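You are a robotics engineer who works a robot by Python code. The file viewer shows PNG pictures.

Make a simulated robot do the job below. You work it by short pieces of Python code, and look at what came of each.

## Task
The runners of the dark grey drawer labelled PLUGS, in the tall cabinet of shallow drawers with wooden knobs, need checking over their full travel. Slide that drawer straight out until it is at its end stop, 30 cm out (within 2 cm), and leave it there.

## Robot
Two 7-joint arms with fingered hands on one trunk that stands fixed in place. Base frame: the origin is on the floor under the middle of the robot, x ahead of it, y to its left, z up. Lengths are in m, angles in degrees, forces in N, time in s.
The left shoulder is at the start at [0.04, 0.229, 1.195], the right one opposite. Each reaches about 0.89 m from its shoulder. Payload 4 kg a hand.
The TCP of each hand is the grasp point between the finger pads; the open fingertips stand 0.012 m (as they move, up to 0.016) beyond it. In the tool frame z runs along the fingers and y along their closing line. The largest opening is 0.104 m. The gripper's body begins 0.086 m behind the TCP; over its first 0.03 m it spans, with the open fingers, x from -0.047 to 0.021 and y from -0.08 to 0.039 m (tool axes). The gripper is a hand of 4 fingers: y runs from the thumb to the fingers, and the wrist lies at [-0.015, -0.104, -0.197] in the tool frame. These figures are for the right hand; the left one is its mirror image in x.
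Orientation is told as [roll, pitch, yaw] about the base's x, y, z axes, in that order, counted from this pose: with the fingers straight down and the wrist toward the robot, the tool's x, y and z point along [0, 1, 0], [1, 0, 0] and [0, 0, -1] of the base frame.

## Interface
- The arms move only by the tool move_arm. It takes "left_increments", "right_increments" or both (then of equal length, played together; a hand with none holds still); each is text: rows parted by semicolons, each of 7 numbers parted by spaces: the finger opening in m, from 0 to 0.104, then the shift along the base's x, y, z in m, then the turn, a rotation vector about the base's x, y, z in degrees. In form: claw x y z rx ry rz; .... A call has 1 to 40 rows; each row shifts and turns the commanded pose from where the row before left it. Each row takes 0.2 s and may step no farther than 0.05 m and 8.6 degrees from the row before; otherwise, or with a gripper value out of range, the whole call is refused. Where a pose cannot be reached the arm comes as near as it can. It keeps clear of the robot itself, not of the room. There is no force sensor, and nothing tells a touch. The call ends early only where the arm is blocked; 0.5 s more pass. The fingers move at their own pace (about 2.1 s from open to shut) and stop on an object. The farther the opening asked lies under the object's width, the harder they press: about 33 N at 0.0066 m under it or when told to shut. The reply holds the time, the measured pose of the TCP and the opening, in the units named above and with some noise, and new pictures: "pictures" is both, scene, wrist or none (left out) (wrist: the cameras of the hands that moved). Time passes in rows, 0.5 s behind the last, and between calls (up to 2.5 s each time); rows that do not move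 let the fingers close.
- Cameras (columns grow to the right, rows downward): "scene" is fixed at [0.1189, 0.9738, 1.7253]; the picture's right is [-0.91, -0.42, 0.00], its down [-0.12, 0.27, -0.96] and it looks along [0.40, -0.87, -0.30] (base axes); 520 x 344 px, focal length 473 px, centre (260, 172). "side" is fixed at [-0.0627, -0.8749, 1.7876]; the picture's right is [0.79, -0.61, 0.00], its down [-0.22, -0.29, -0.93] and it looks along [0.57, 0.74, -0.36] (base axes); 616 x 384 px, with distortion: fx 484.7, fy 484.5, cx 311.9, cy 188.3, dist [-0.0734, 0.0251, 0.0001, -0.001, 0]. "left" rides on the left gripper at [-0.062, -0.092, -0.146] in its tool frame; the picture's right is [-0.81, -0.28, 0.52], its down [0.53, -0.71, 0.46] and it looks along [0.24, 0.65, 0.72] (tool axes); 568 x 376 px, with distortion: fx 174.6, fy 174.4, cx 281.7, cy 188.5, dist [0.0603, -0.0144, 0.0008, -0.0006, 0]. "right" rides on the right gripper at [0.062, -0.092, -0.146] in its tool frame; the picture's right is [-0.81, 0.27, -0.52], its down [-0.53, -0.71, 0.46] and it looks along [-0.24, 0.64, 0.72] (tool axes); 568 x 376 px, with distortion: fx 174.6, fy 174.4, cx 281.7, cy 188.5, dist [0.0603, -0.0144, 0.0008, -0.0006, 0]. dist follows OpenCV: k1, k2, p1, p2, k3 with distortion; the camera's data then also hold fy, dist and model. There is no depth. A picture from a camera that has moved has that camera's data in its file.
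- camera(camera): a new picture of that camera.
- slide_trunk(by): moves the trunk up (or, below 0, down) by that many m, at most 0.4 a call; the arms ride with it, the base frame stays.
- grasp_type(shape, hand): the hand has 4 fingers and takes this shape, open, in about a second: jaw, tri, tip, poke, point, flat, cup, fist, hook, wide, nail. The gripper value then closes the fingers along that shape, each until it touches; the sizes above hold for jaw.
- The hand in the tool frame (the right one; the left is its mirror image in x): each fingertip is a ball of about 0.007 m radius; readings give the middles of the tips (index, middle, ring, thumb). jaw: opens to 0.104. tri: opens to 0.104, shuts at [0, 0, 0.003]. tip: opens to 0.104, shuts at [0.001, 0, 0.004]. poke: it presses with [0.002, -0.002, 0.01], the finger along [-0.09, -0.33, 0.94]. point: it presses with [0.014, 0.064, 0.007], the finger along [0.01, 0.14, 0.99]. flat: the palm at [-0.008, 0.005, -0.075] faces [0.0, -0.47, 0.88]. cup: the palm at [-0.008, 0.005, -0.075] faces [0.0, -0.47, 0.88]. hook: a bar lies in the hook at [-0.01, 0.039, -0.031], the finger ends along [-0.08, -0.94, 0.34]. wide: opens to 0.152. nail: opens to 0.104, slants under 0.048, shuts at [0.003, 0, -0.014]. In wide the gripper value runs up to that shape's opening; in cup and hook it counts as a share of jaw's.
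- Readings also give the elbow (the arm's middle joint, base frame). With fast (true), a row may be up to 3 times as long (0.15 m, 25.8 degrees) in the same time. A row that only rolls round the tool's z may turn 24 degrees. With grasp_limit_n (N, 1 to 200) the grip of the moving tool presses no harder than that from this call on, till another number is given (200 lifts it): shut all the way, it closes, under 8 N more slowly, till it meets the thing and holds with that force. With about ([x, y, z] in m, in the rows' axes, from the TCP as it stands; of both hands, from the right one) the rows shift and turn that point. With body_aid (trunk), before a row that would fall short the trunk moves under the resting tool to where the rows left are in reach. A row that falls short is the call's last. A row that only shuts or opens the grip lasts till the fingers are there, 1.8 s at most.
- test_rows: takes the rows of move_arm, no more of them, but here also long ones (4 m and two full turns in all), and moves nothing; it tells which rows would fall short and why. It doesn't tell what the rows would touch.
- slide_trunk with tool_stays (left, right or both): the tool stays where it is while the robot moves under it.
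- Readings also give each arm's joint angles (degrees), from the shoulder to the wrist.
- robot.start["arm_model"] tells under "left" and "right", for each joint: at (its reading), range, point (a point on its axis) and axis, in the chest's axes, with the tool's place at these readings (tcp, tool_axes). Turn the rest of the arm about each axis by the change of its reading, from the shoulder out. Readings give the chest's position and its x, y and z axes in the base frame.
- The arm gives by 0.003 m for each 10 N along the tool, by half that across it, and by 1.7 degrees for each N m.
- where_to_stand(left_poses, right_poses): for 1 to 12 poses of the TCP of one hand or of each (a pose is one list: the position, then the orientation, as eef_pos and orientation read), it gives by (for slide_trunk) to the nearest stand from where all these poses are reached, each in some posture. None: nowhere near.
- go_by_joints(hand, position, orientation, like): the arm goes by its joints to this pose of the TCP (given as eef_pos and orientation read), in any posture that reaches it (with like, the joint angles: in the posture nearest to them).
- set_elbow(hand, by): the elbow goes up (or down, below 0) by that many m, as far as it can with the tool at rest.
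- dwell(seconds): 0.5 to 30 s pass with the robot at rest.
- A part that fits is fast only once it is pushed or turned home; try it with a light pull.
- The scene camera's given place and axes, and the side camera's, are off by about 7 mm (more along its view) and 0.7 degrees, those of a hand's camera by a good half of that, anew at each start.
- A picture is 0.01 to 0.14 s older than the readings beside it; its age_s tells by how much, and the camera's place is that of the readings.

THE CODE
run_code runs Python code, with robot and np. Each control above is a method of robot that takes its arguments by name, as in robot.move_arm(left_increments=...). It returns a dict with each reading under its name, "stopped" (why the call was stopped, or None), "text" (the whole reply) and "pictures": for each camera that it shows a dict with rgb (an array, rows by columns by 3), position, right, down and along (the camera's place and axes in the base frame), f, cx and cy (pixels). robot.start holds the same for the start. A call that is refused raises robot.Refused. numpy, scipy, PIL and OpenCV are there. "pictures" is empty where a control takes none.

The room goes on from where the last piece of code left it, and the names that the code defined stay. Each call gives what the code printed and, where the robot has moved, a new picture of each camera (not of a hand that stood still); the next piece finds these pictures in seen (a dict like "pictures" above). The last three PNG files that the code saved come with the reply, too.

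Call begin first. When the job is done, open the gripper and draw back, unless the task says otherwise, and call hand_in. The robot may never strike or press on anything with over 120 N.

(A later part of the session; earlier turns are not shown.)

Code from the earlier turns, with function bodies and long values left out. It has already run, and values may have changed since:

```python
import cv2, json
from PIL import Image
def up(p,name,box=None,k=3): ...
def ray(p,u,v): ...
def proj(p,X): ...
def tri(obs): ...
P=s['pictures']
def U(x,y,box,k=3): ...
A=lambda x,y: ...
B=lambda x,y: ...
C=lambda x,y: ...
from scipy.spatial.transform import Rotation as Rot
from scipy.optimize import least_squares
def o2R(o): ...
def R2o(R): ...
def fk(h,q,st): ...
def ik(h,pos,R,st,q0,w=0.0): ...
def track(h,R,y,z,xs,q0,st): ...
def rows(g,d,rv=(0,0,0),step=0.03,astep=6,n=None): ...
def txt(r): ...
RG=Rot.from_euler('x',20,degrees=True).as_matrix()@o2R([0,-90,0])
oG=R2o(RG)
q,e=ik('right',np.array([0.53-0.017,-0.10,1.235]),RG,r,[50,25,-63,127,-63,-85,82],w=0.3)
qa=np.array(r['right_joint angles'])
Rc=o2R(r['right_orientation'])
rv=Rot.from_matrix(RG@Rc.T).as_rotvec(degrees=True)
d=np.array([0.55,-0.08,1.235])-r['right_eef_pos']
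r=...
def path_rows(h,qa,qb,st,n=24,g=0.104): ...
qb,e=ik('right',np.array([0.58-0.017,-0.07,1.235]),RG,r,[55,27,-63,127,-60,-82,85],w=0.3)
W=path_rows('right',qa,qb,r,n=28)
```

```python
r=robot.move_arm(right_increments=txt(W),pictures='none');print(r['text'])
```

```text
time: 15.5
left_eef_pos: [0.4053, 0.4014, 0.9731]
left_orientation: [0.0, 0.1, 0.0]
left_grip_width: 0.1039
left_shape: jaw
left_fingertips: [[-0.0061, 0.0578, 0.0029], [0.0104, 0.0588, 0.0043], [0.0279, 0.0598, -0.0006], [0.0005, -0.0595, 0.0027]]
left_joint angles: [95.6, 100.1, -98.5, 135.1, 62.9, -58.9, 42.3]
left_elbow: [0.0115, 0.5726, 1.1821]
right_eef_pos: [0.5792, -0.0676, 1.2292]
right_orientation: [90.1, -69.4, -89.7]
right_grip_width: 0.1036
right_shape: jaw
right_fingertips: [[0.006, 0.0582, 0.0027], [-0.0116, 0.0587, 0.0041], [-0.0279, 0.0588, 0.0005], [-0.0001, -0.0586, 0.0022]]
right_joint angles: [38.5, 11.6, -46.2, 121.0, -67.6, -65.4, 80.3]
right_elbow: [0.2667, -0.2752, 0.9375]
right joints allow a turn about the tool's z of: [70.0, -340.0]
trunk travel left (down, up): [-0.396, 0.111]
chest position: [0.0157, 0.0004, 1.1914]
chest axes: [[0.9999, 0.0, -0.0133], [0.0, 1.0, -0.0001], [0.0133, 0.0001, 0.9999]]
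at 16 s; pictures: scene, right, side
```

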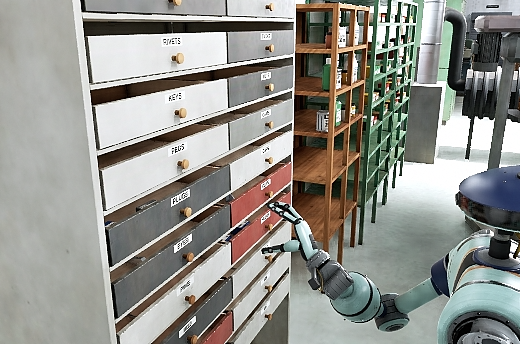

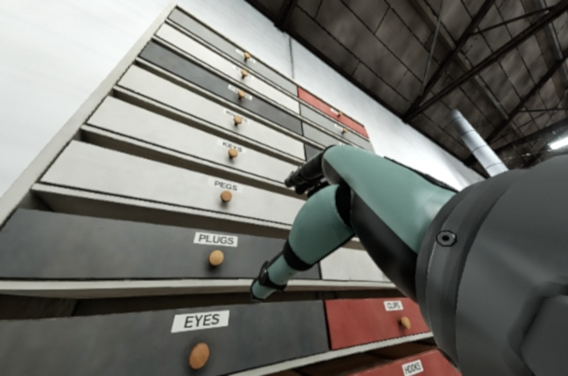

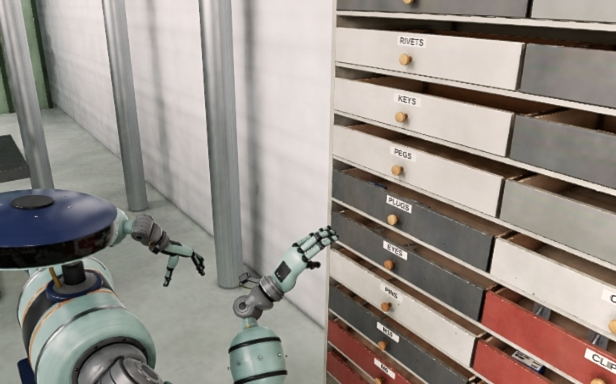

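```python
views=[seen['right']]
def goto(pos,g,R=RG,step=0.03,pictures='wrist',**kw):
    global r
    d=np.array(pos)-r['right_eef_pos']
    rv=Rot.from_matrix(R@o2R(r['right_orientation']).T).as_rotvec(degrees=True)
    r=robot.move_arm(right_increments=txt(rows(g,d,rv,step=step)+[[g,0,0,0,0,0,0]]),pictures=pictures,**kw)
    print(r['stopped'],r['right_eef_pos'],r['right_orientation'],r['right_grip_width'],r['right_joint angles'])
    return r
def snap(c='right'):
    return robot.camera(camera=c)['pictures'][c]
for pos in ([0.70,-0.062,1.235],[0.77,-0.062,1.235],[0.77,0.04,1.30],[0.77,-0.16,1.30]):
    goto(pos,0.104,pictures='none');views.append(snap())
goto([0.75,-0.062,1.235],0.104,pictures='none')
K0=np.array([0.8255,-0.061,1.235])
tiles=[]
for v in views:
    u=proj(v,K0);print(u)
    x0,y0=int(u[0])-30,int(u[1])-30
    tiles.append(cv2.resize(v['rgb'][y0:y0+60,x0:x0+60],None,fx=7,fy=7,interpolation=cv2.INTER_CUBIC))
tiles.append(np.zeros_like(tiles[0]))
Image.fromarray(np.vstack([np.hstack(tiles[:3]),np.hstack(tiles[3:])])).save('a.png')
```

```text
None [0.7033, -0.0648, 1.2367] [89.7, -70.1, -89.9] 0.1036 [49.5, 8.0, -43.0, 95.5, -68.3, -56.6, 94.2]
None [0.7669, -0.062, 1.2368] [91.1, -70.0, -90.8] 0.1036 [56.5, 5.2, -43.3, 78.3, -72.7, -52.4, 106.6]
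None [0.769, 0.0403, 1.2958] [89.6, -70.1, -89.6] 0.1036 [71.3, -5.1, -54.6, 64.3, -64.4, -62.1, 106.0]
None [0.7732, -0.158, 1.3033] [88.9, -70.0, -89.0] 0.1036 [66.8, 22.2, -50.1, 85.4, -52.0, -54.6, 104.9]
None [0.7501, -0.0655, 1.2338] [89.9, -69.6, -90.1] 0.1036 [61.4, 12.3, -55.5, 83.6, -63.0, -63.2, 107.4]
[216.839 256.416]
[237.184 248.231]
[256.685 237.689]
[325.802 292.775]
[139.204 305.19 ]
at 24 s; pictures: scene, right, side, a.png
```

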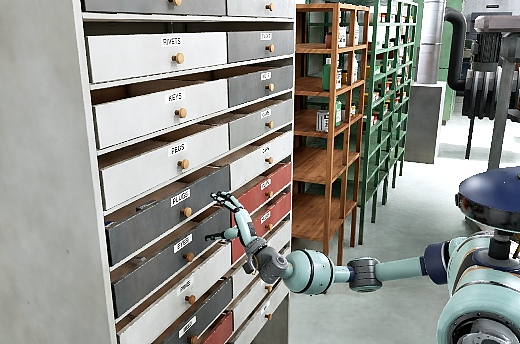

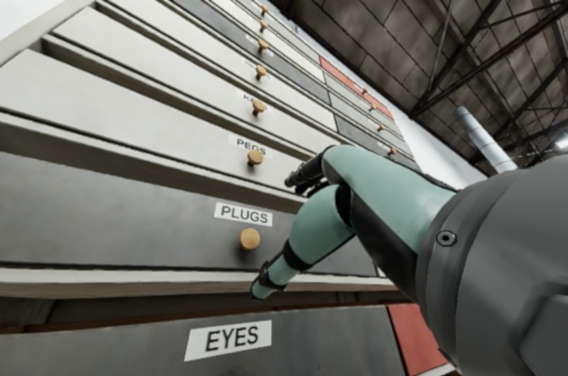

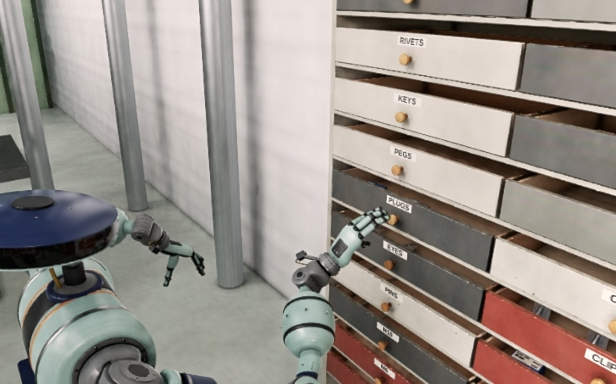

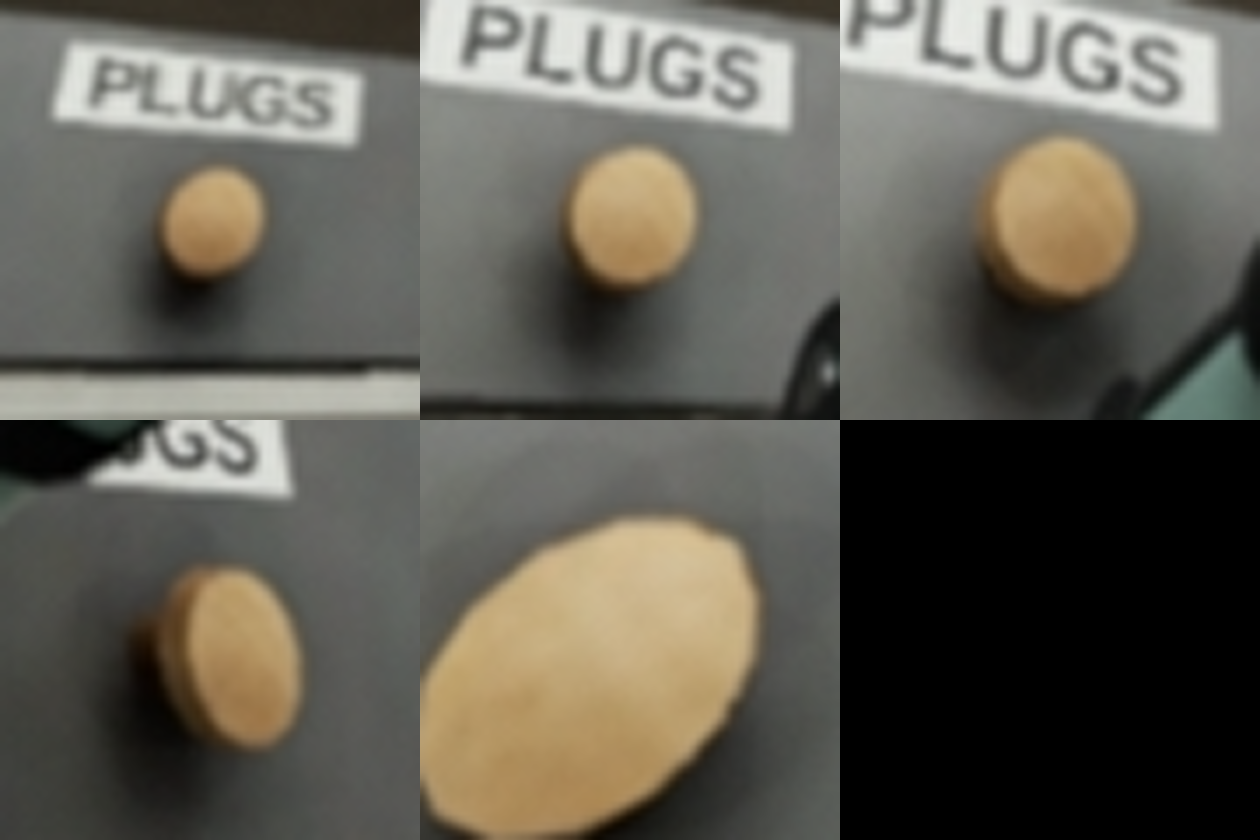

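```python
def T(i,x,y):
    v=views[i];u=proj(v,K0);x0,y0=int(u[0])-30,int(u[1])-30
    return (v,x0+(x+.5)/7-.5,y0+(y+.5)/7-.5)
obs=[T(0,213,222),T(1,214,217),T(2,224,216),T(3,244,237),T(4,170,260)]
KF,e=tri(obs);print('face',KF,e)
print(tri(obs[:4]), tri(obs+[(P['right'],272,85.5)]))
print('label BR',tri([T(0,358,148),T(1,372,132),T(2,380,131),T(3,294,78)]))
def onx(o,x):
    p,d=ray(*o);return p+d*(x-p[0])/d[0]
print('diam',np.linalg.norm(onx(T(2,152,216),KF[0])-onx(T(2,297,216),KF[0])),np.linalg.norm(onx(T(2,224,137),KF[0])-onx(T(2,224,295),KF[0])))
up(views[3],'a.png',None,2);up(views[4],'b.png',None,2);up(views[2],'c.png',None,2)
```

```text
face [ 0.817 -0.058  1.232] [0.0005, 0.0004, 0.0006, 0.0001, 0.0009]
(array([ 0.816, -0.058,  1.232]), [0.0005, 0.0002, 0.0004, 0.0002]) (array([ 0.821, -0.06 ,  1.233]), [0.0011, 0.0001, 0.0008, 0.0024, 0.0022, 0.0039])
label BR (array([ 0.841, -0.104,  1.262]), [0.0011, 0.0003, 0.0011, 0.0005])
diam 0.027294849370848067 0.027040294435274028
at 24 s; pictures: a.png, b.png, c.png
```

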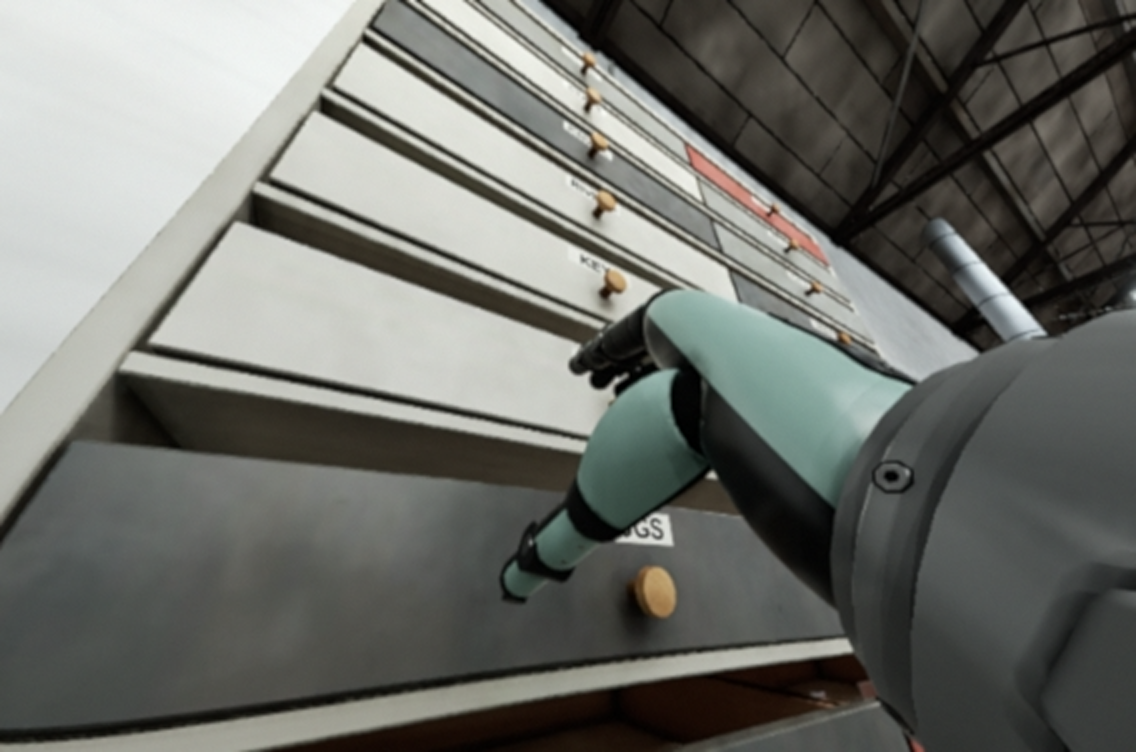

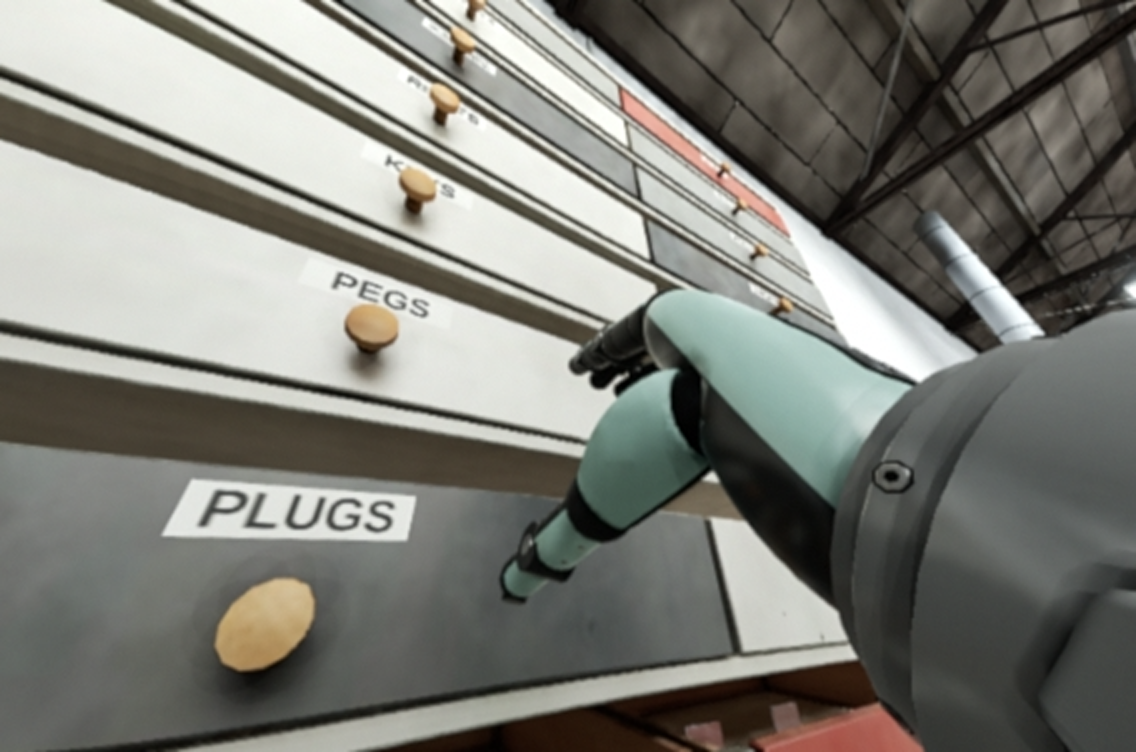

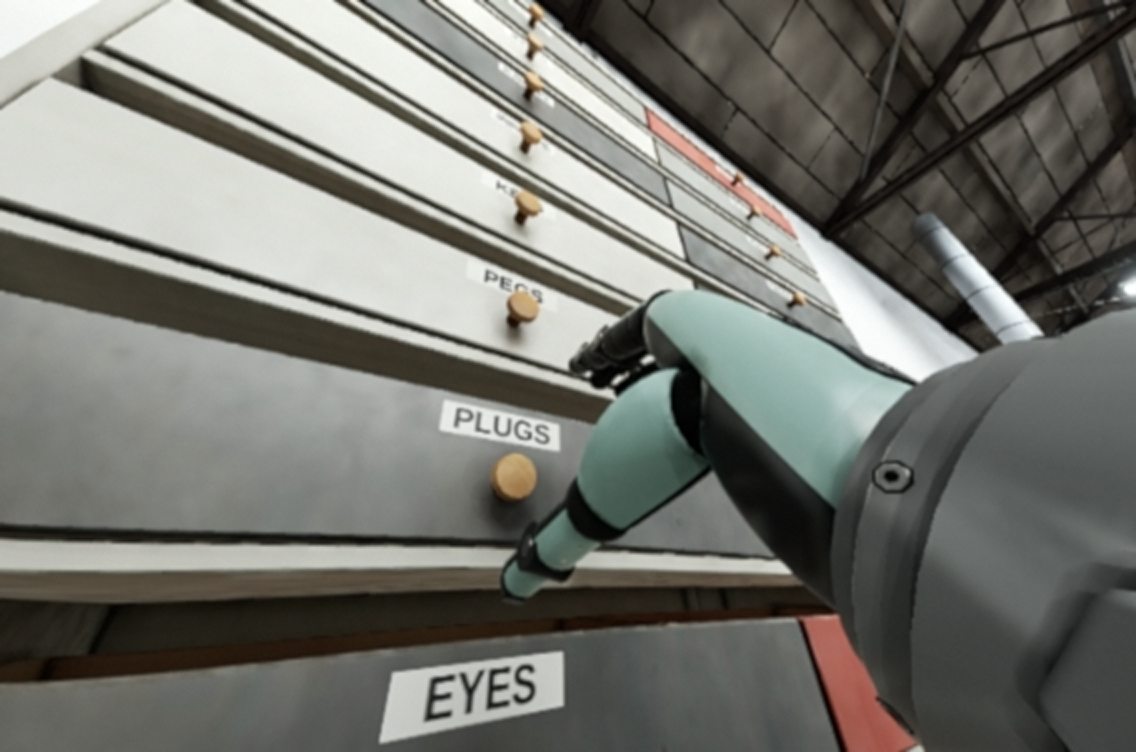

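```python
r=robot.grasp_type(shape='tri',hand='right');print(r['right_fingertips'],r['right_grip_width'])
def tipsW(r): 
    R=o2R(r['right_orientation']);return [np.array(r['right_eef_pos'])+R@np.array(t) for t in r['right_fingertips']]
def overlay(v,pts,box,k=8,rad=0.007):
    im=cv2.resize(v['rgb'][box[1]:box[3],box[0]:box[2]],None,fx=k,fy=k,interpolation=cv2.INTER_CUBIC).copy()
    for X in pts:
        u=proj(v,X);rr=v['f']*rad/np.linalg.norm(X-v['position'])
        cv2.circle(im,(int((u[0]-box[0]+.5)*k),int((u[1]-box[1]+.5)*k)),int(rr*k),(255,0,0),1)
    return im
v=snap();views.append(v)
im1=overlay(v,tipsW(r),(220,150,360,310),5)
r=robot.move_arm(right_increments="0.03 0 0 0 0 0 0;0.03 0 0 0 0 0 0;0.03 0 0 0 0 0 0",pictures='none');print(r['right_fingertips'],r['right_grip_width'])
v=snap();im2=overlay(v,tipsW(r),(220,150,360,310),5)
Image.fromarray(np.hstack([im1,im2])).save('a.png')
def rect(v,x0,ys=(0.30,-0.75),zs=(1.55,1.05),res=0.001,yaw=0):
    Y,Z=np.meshgrid(np.arange(ys[0],ys[1],-res),np.arange(zs[0],zs[1],-res))
    X=np.stack([x0+np.tan(np.radians(yaw))*(Y+0.058),Y,Z],-1)-v['position']
    a=X@v['right'];b=X@v['down'];c=X@v['along'];ok=c>0.02;c=np.maximum(c,0.02)
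    x=a/c;y=b/c;r2=x*x+y*y;d=v.get('dist',np.zeros(5));k=1+d[0]*r2+d[1]*r2*r2
    u=v['f']*(x*k+2*d[2]*x*y+d[3]*(r2+2*x*x))+v['cx'];w=v.get('fy',v['f'])*(y*k+d[2]*(r2+2*y*y)+2*d[3]*x*y)+v['cy']
    u[~ok|(r2>4)]=-10
    return cv2.remap(v['rgb'],u.astype('f4'),w.astype('f4'),cv2.INTER_CUBIC)
Image.fromarray(np.vstack([rect(views[i],0.841,zs=(1.45,1.1)) for i in (0,3,4)]+[rect(P['right'],0.841,zs=(1.45,1.1))])).save('b.png')
```

```text
[[0.0079, 0.0576, 0.0033], [-0.009, 0.0591, 0.0037], [-0.0253, -0.0082, -0.0512], [-0.0001, -0.0586, 0.0022]] 0.102
[[0.009, 0.0225, 0.0039], [-0.0095, 0.0218, 0.0037], [-0.0252, -0.0069, -0.0558], [-0.0001, -0.0216, 0.0023]] 0.0303
at 27 s; pictures: scene, right, side, a.png, b.png
```

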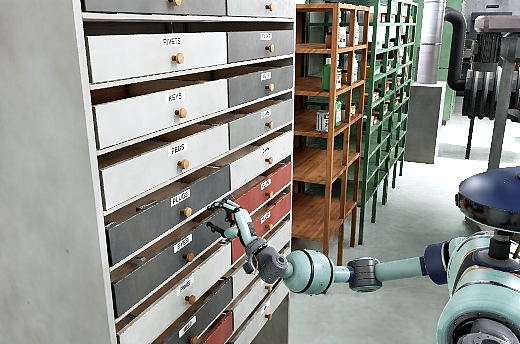

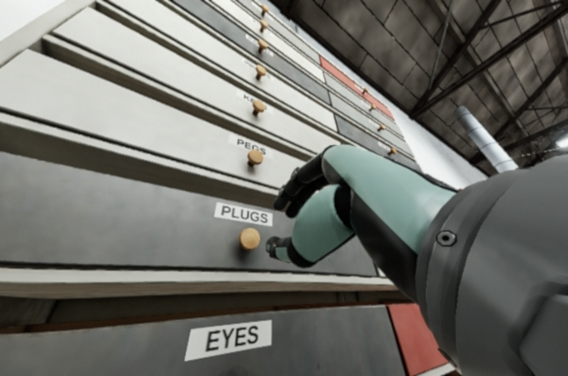

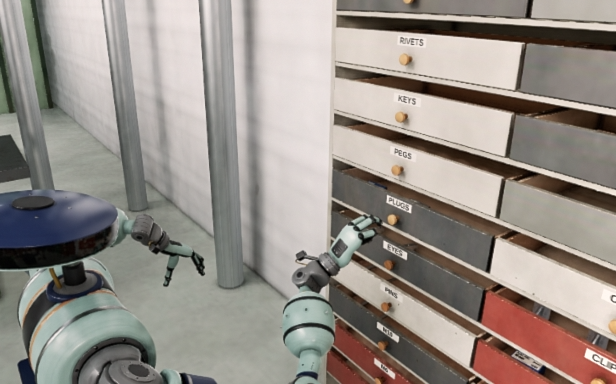

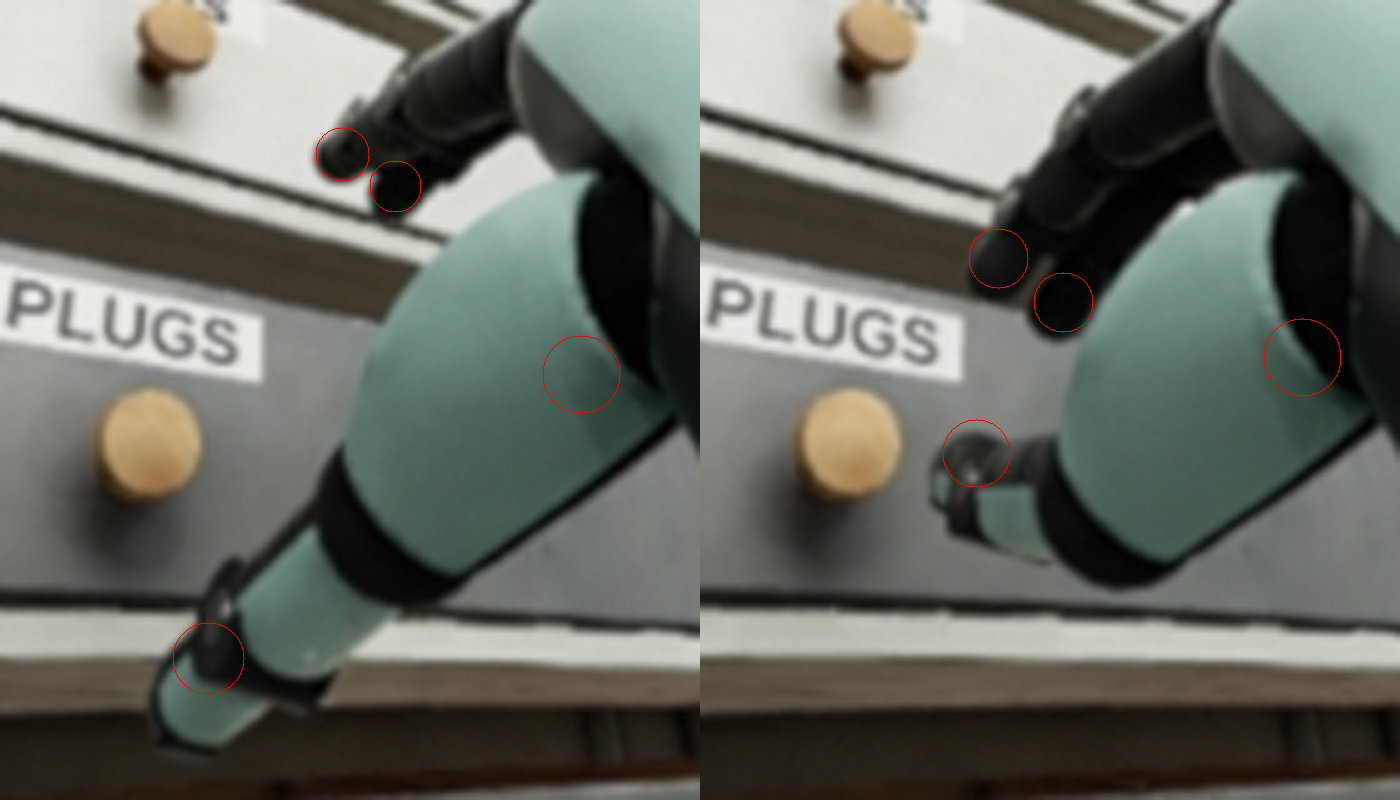

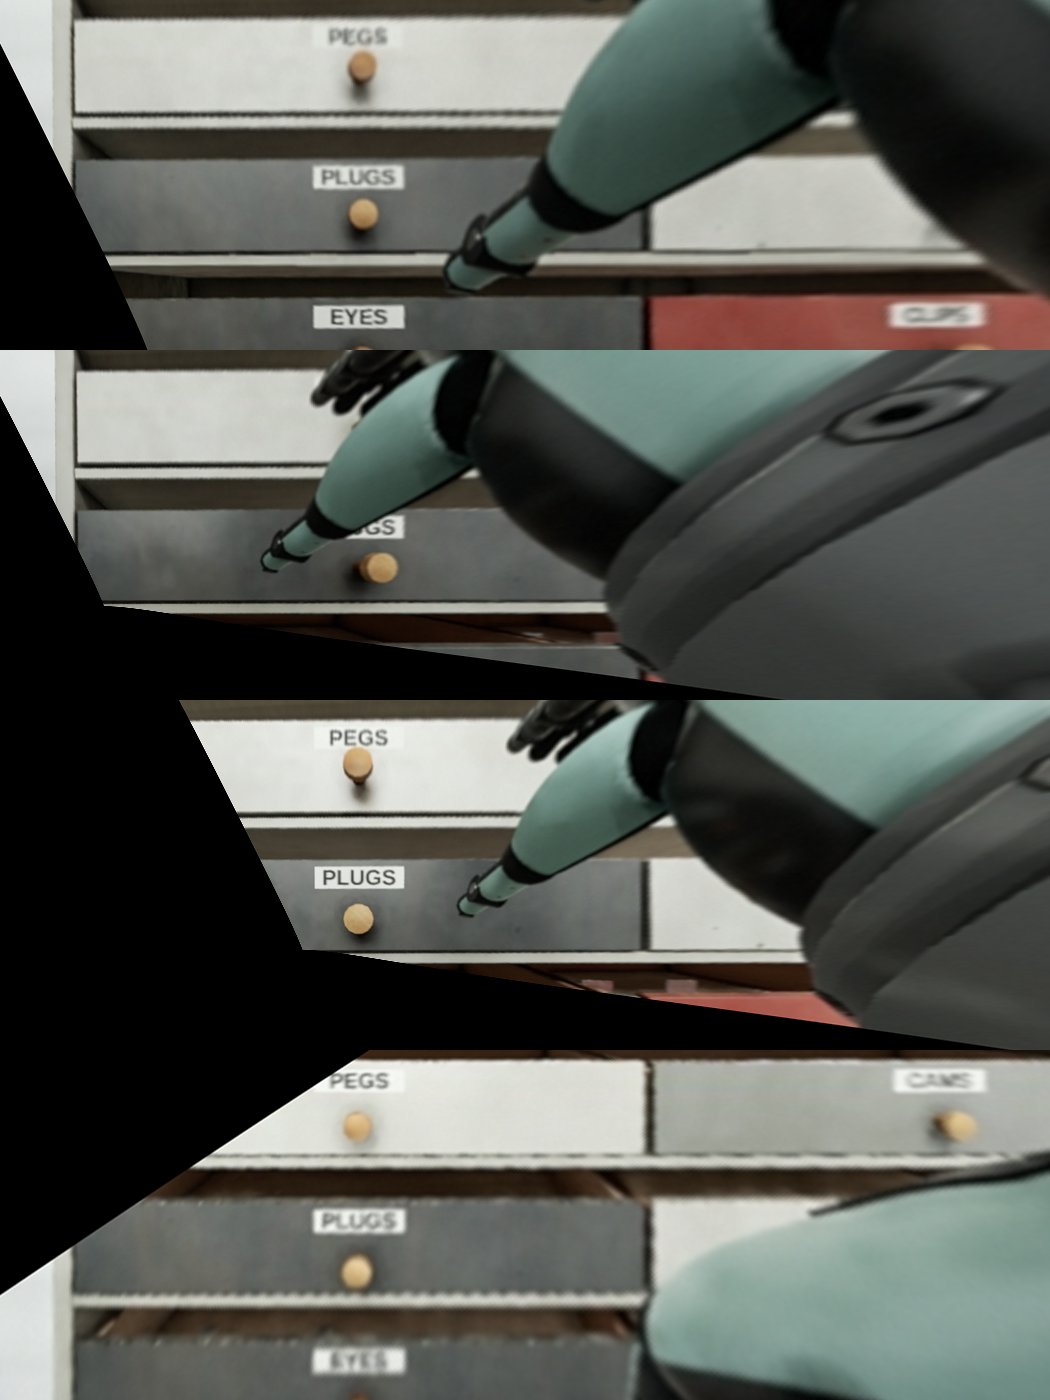

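```python
V=[P['right']]+views
def patch(v,y,z,w,h,m=0): return cv2.cvtColor(rect(v,0.841,(y+w+m,y-w-m+1e-6),(z+h+m,z-h-m+1e-6),0.0005),cv2.COLOR_RGB2GRAY)
feats={'plugs':(-0.059,1.272,0.052,0.015,5),'eyes':(-0.059,1.133,0.052,0.015,3),'pegs':(-0.059,1.413,0.04,0.011,5),'tr':(-0.348,1.198,0.025,0.015,5),'tl':(0.225,1.33,0.025,0.018,1)}
OBS=[]
for n,(y,z,w,h,ref) in feats.items():
    t=patch(V[ref],y,z,w,h)
    for i,v in enumerate(V):
        m=cv2.matchTemplate(patch(v,y,z,w,h,0.012),t,cv2.TM_CCOEFF_NORMED)
        _,sc,_,l=cv2.minMaxLoc(m)
        dy=-(l[0]-24)*0.0005;dz=-(l[1]-24)*0.0005
        u=proj(v,[0.841,y+dy,z+dz])
        ok=sc>0.8 and 5<u[0]<563 and 5<u[1]<371
        print(n,i,round(sc,2),dy,dz,ok)
        if ok: OBS.append((n,v,u))
for o in obs: OBS.append(('knob',o[0],np.array(o[1:])))
OBS.append(('knob',P['right'],np.array(U(367,257,(150,0)))))
names=sorted({o[0] for o in OBS})
X0={n:np.array([0.841,*feats[n][:2]]) if n in feats else KF for n in names}
def cor(v,c):
    Rm=np.array([v['right'],v['down'],v['along']]).T
    R2=Rm@Rot.from_rotvec(c[3:]).as_matrix();w=dict(v)
    w['position']=v['position']+Rm@c[:3];w['right'],w['down'],w['along']=R2.T
    return w
vt=v=seen['right'];tw=tipsW(r)
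tipobs=[(tw[0],np.array(U(297,264,(220,150),5))),(tw[1],np.array(U(360,307,(220,150),5)))]
def f(x):
    c=x[:6];res=[c[:3]/0.003,c[3:]/0.006]
    for n,v,u in OBS:
        i=names.index(n);res.append((proj(cor(v,c),x[6+3*i:9+3*i])-u)/0.5)
    for X,u in tipobs: res.append((proj(cor(vt,c),X)-u)/0.7)
    return np.concatenate(res)
sol=least_squares(f,np.r_[np.zeros(6),np.concatenate([X0[n] for n in names])],loss='soft_l1',x_scale=0.001)
CM=sol.x[:6];print('mount',CM[:3]*1000,np.degrees(CM[3:]),'rms',np.sqrt(np.mean(sol.fun**2)))
for i,n in enumerate(names): print(n,(sol.x[6+3*i:9+3*i]*1000).round(1))
```

```text
plugs 0 0.78 0.0005 0.006500000000000001 False
plugs 1 0.87 0.001 0.0005 True
plugs 2 0.94 0.0005 0.001 True
plugs 3 0.94 0.0 0.001 True
plugs 4 0.23 0.0005 0.0 False
plugs 5 1.0 0.0 0.0 True
plugs 6 0.95 0.001 0.0 True
eyes 0 0.79 0.0005 0.005 False
eyes 1 0.95 0.0005 -0.001 True
eyes 2 0.98 0.0005 0.0 True
eyes 3 1.0 0.0 0.0 True
eyes 4 0.12 -0.012 0.012 False
eyes 5 0.0 0.012 0.012 False
eyes 6 0.98 0.001 -0.001 True
pegs 0 0.33 -0.001 0.006500000000000001 False
pegs 1 0.84 0.001 0.001 True
pegs 2 0.88 0.0 0.001 True
pegs 3 0.87 0.0 0.002 True
pegs 4 0.28 -0.0045000000000000005 0.008 False
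pegs 5 1.0 0.0 0.0 True
pegs 6 0.88 0.0005 0.0005 True
tr 0 0.61 -0.002 0.008 False
tr 1 0.91 -0.001 -0.0015 True
tr 2 0.91 0.0005 -0.001 True
tr 3 0.16 0.012 -0.001 False
tr 4 0.33 0.012 0.012 False
tr 5 1.0 0.0 0.0 True
tr 6 0.77 0.004 -0.0025 False
tl 0 0.0 0.012 0.012 False
tl 1 1.0 0.0 0.0 True
tl 2 0.2 -0.004 0.0 False
tl 3 0.16 -0.012 0.0 False
tl 4 0.99 -0.002 -0.0005 True
tl 5 0.0 0.012 0.012 False
tl 6 0.19 -0.012 -0.001 False
mount [-0.422 -1.187  5.685] [-0.157  0.262 -0.039] rms 0.6139850304691744
eyes [ 849.7  -63.2 1135.2]
knob [ 820.3  -61.5 1235.3]
pegs [ 844.1  -62.3 1416.5]
plugs [ 844.4  -61.8 1275.7]
tl [ 839.1  217.3 1330.7]
tr [ 849.5 -358.6 1199.7]
at 27 s; pictures: none, as the robot has not moved
```

```python
OBS.append(('plugs',V[0],proj(V[0],[0.841,-0.059+0.0005,1.272+0.0065])))
OBS.append(('eyes',V[0],proj(V[0],[0.841,-0.059+0.0005,1.133+0.005])))
Rr=Rot.from_euler('x',-30,degrees=True).as_matrix()@o2R([0,-90,0])
goto([0.76,-0.061,1.235],0.05,R=Rr,pictures='none');v7=snap()
goto([0.77,-0.061,1.235],0.05,pictures='none');v8=snap()
for v in (v7,v8):
  for n,(y,z,w,h,ref) in feats.items():
    t=patch(V[ref],y,z,w,h)
    m=cv2.matchTemplate(patch(v,y,z,w,h,0.012),t,cv2.TM_CCOEFF_NORMED)
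    _,sc,_,l=cv2.minMaxLoc(m)
    dy=-(l[0]-24)*0.0005;dz=-(l[1]-24)*0.0005
    u=proj(v,[0.841,y+dy,z+dz]);ok=sc>0.8 and 5<u[0]<563 and 5<u[1]<371
    print(n,round(sc,2),dy,dz,ok)
    if ok: OBS.append((n,v,u))
sol=least_squares(f,sol.x,loss='soft_l1',x_scale=0.001)
CM=sol.x[:6];print('mount',CM[:3]*1000,np.degrees(CM[3:]),'rms',np.sqrt(np.mean(sol.fun**2)))
cov=np.linalg.inv(sol.jac.T@sol.jac);sd=np.sqrt(np.diag(cov))
for i,n in enumerate(names): print(n,(sol.x[6+3*i:9+3*i]*1000).round(1),(sd[6+3*i:9+3*i]*1000).round(1))
print(r['right_fingertips'])
```

```text
None [0.7571, -0.0595, 1.2343] [-90.5, -60.0, 90.8] 0.0493 [72.6, 28.2, -69.6, 88.2, -55.3, -38.2, 79.6]
None [0.7699, -0.0607, 1.2359] [89.7, -70.0, -89.9] 0.0493 [63.1, 10.0, -55.3, 77.3, -64.4, -60.9, 110.2]
plugs 0.4 0.012 0.0 False
eyes 0.97 -0.002 -0.0005 True
pegs 0.01 0.012 -0.012 False
tr 0.0 0.012 0.012 False
tl 0.93 -0.006500000000000001 -0.0015 True
plugs 0.95 0.001 0.0 True
eyes 0.98 0.0005 -0.001 True
pegs 0.87 0.0005 0.0005 True
tr 0.18 0.011 -0.0015 False
tl 0.17 -0.012 -0.0015 False
mount [-0.802 -1.461  4.414] [-0.143  0.2   -0.016] rms 0.664392636015301
eyes [ 842.3  -59.6 1135.7] [2.2 0.6 1. ]
knob [ 819.7  -60.3 1235. ] [1.2 1.  0.7]
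pegs [ 843.8  -61.  1416.5] [2.  1.  1.8]
plugs [ 844.3  -60.6 1275.5] [1.3 0.9 0.7]
tl [ 846.7  222.3 1334.2] [2.1 1.7 1.1]
tr [ 848.7 -356.9 1199.4] [3.  3.8 1. ]
[[0.0083, 0.0317, 0.0036], [-0.0091, 0.032, 0.0044], [-0.0252, -0.0069, -0.0558], [0.0008, -0.0329, 0.0024]]
at 32 s; pictures: scene, right, side
```

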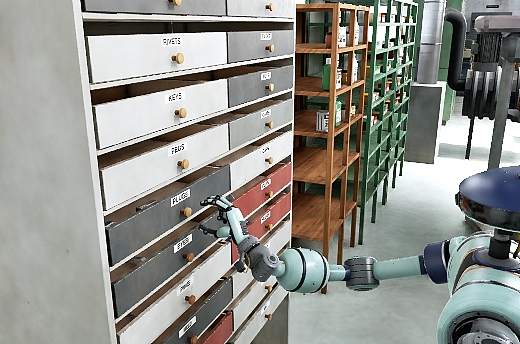

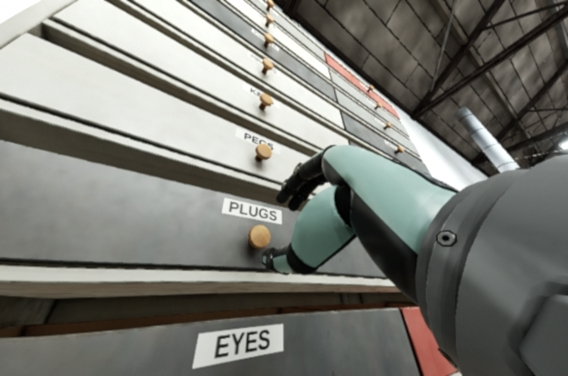

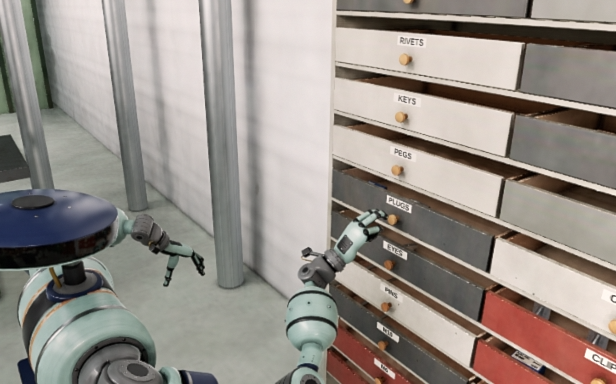

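```python
KN=np.array([0.8197,-0.0603,1.235])
goto([0.805,KN[1],KN[2]],0.05,step=0.012,pictures='none')
goto([0.822,KN[1],KN[2]],0.05,step=0.006,pictures='none')
v=snap();up(v,'a.png',(220,150,360,310),6)
up(snap('scene'),'b.png',(140,170,260,270),8)
```

```text
None [0.8058, -0.0589, 1.234] [89.7, -70.2, -89.4] 0.0493 [66.4, 7.0, -55.4, 66.3, -67.1, -57.1, 117.3]
None [0.8207, -0.0599, 1.2359] [90.8, -69.8, -91.0] 0.0493 [68.3, 5.1, -55.7, 60.2, -69.0, -56.3, 121.1]
at 35 s; pictures: scene, right, side, a.png, b.png
```

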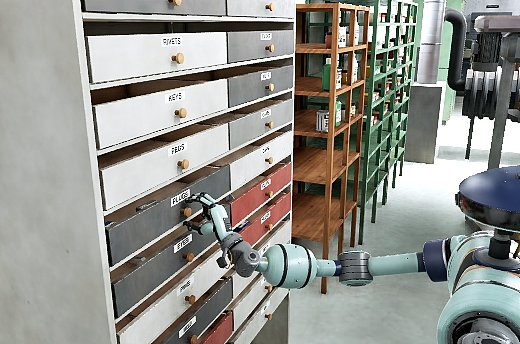

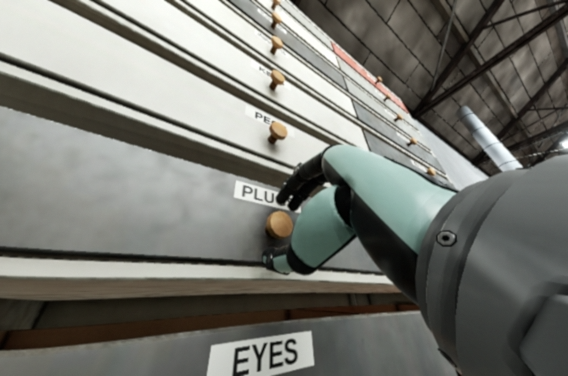

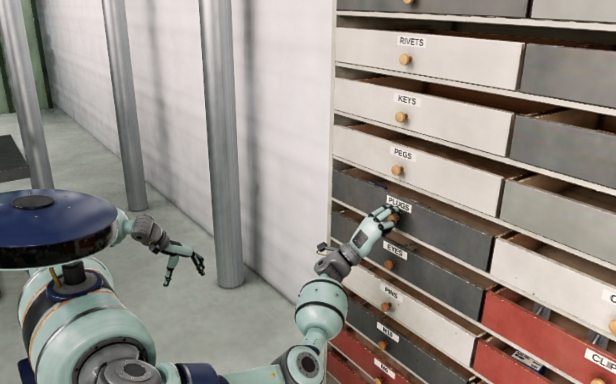

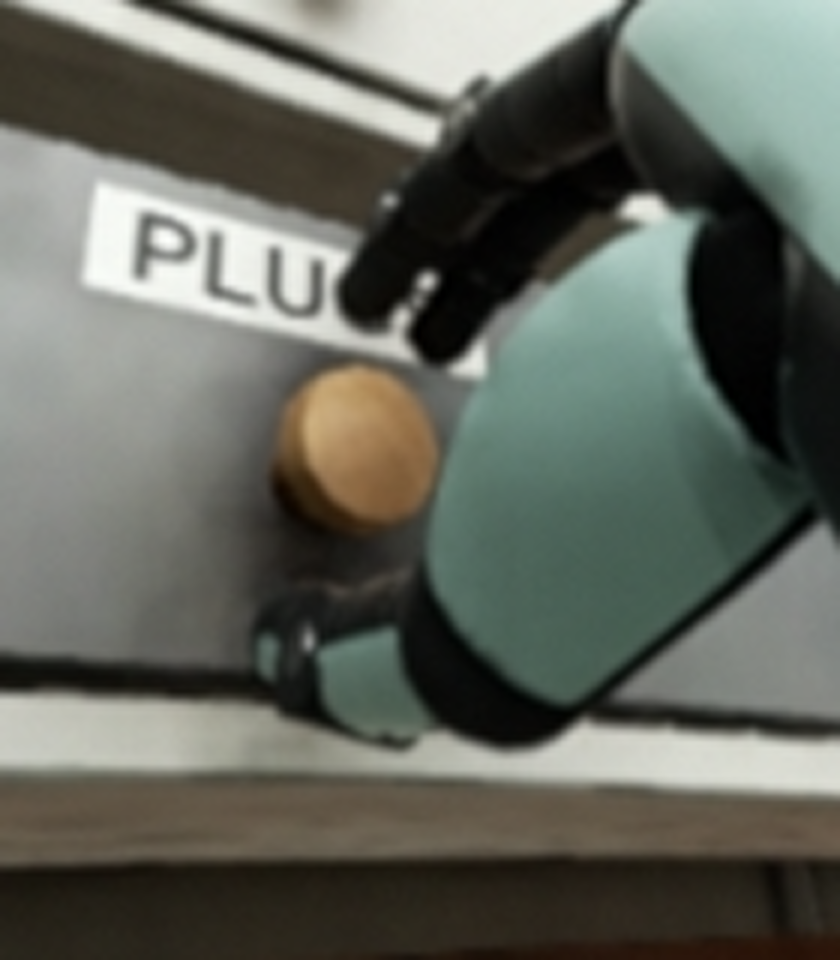

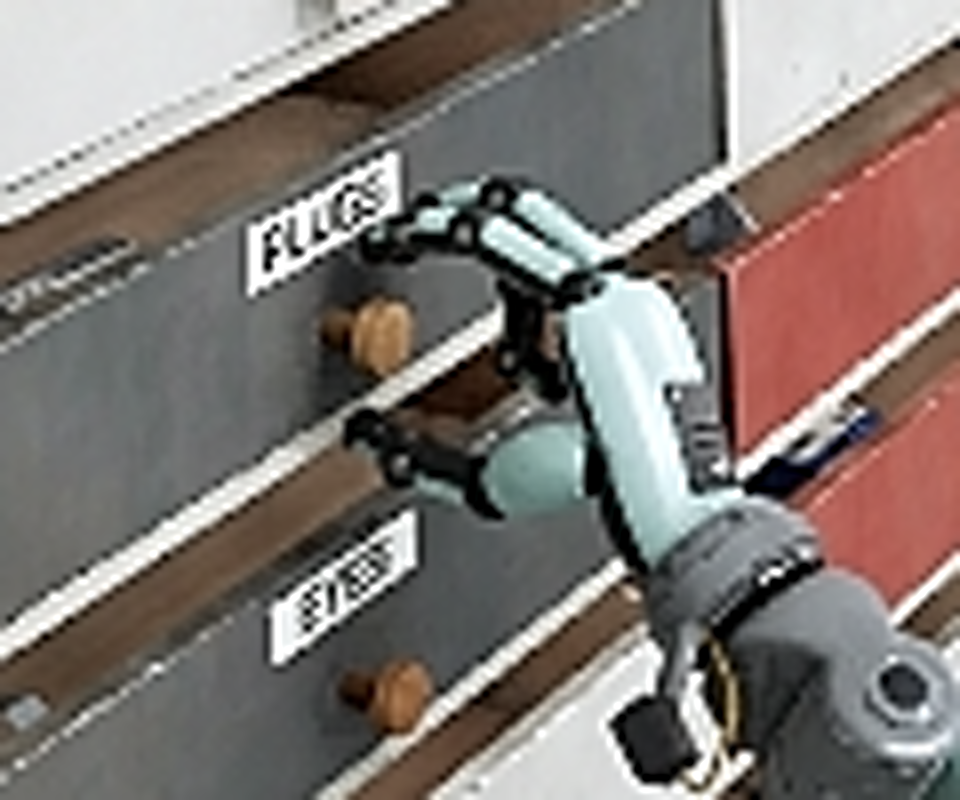

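```python
def mv(rw,**kw):
    global r
    r=robot.move_arm(right_increments=txt(rw),pictures='none',**kw)
    print(r['time'],r['stopped'],r['right_eef_pos'],r['right_orientation'],r['right_grip_width'],r['right_fingertips'])
    return r
Z=lambda g,n=1:[[g,0,0,0,0,0,0]]*n
mv(rows(0.05,[0.0095,0,-0.0003],step=0.004)+Z(0.05))
mv(Z(0.0,4),grasp_limit_n=30)
up(snap(),'a.png',(220,150,360,310),6)
up(snap('scene'),'b.png',(140,170,260,270),8)
```

```text
35.8 None [0.8314, -0.0628, 1.2337] [90.8, -69.9, -91.0] 0.0493 [[0.0083, 0.0317, 0.0036], [-0.0091, 0.032, 0.0044], [-0.0252, -0.0069, -0.0558], [0.0008, -0.0329, 0.0024]]
38.3 None [0.8324, -0.0626, 1.2335] [91.2, -69.8, -91.2] 0.0093 [[0.0058, 0.0115, 0.0029], [-0.0089, 0.0036, 0.0026], [-0.0245, -0.0068, -0.0602], [-0.002, -0.013, 0.0021]]
at 38 s; pictures: scene, right, side, a.png, b.png
```

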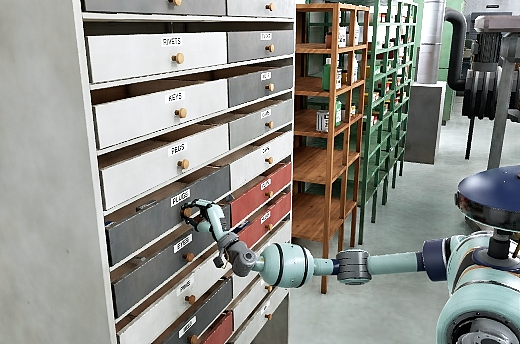

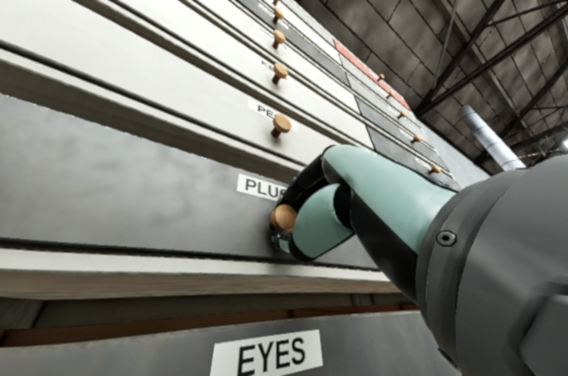

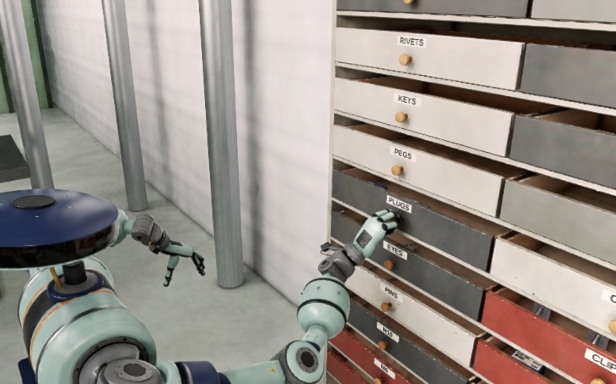

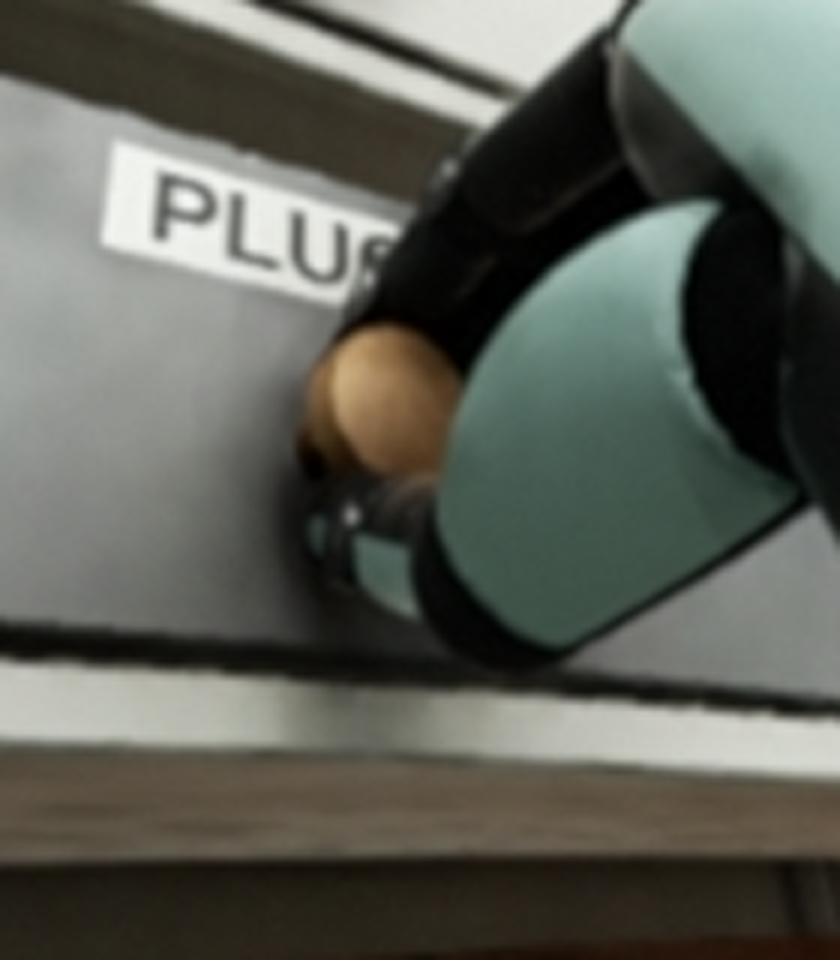

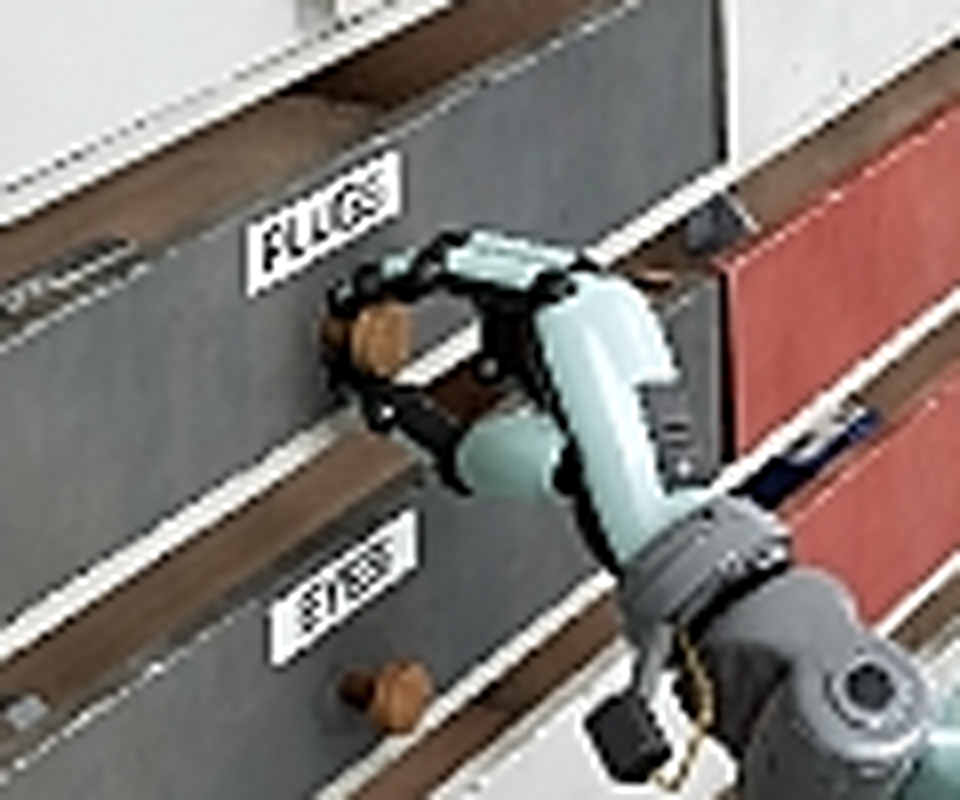

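```python
g0=np.array(r['right_eef_pos']);vg=seen['right']
print(robot.test_rows(right_increments="0 -0.31 0 0 0 0 0; 0.05 -0.05 0 0 0 0 0")['text'])
mv(rows(0.0,[-0.012,0,0],step=0.003)+Z(0))
up(snap(),'a.png',(220,150,360,310),6)
up(snap('scene'),'b.png',(140,170,260,270),8)
```

```text
every row is in reach
right fingertips at the last pose, as now bent (base frame): [[0.475, -0.06, 1.247], [0.474, -0.072, 1.235], [0.412, -0.083, 1.22], [0.474, -0.06, 1.222]]
39.5 None [0.8233, -0.0649, 1.233] [91.2, -69.9, -91.4] 0.0058 [[0.0086, 0.0116, 0.0028], [-0.0087, 0.001, 0.0021], [-0.0252, -0.0039, -0.0658], [-0.0009, -0.0129, 0.0022]]
at 40 s; pictures: scene, right, side, a.png, b.png
```

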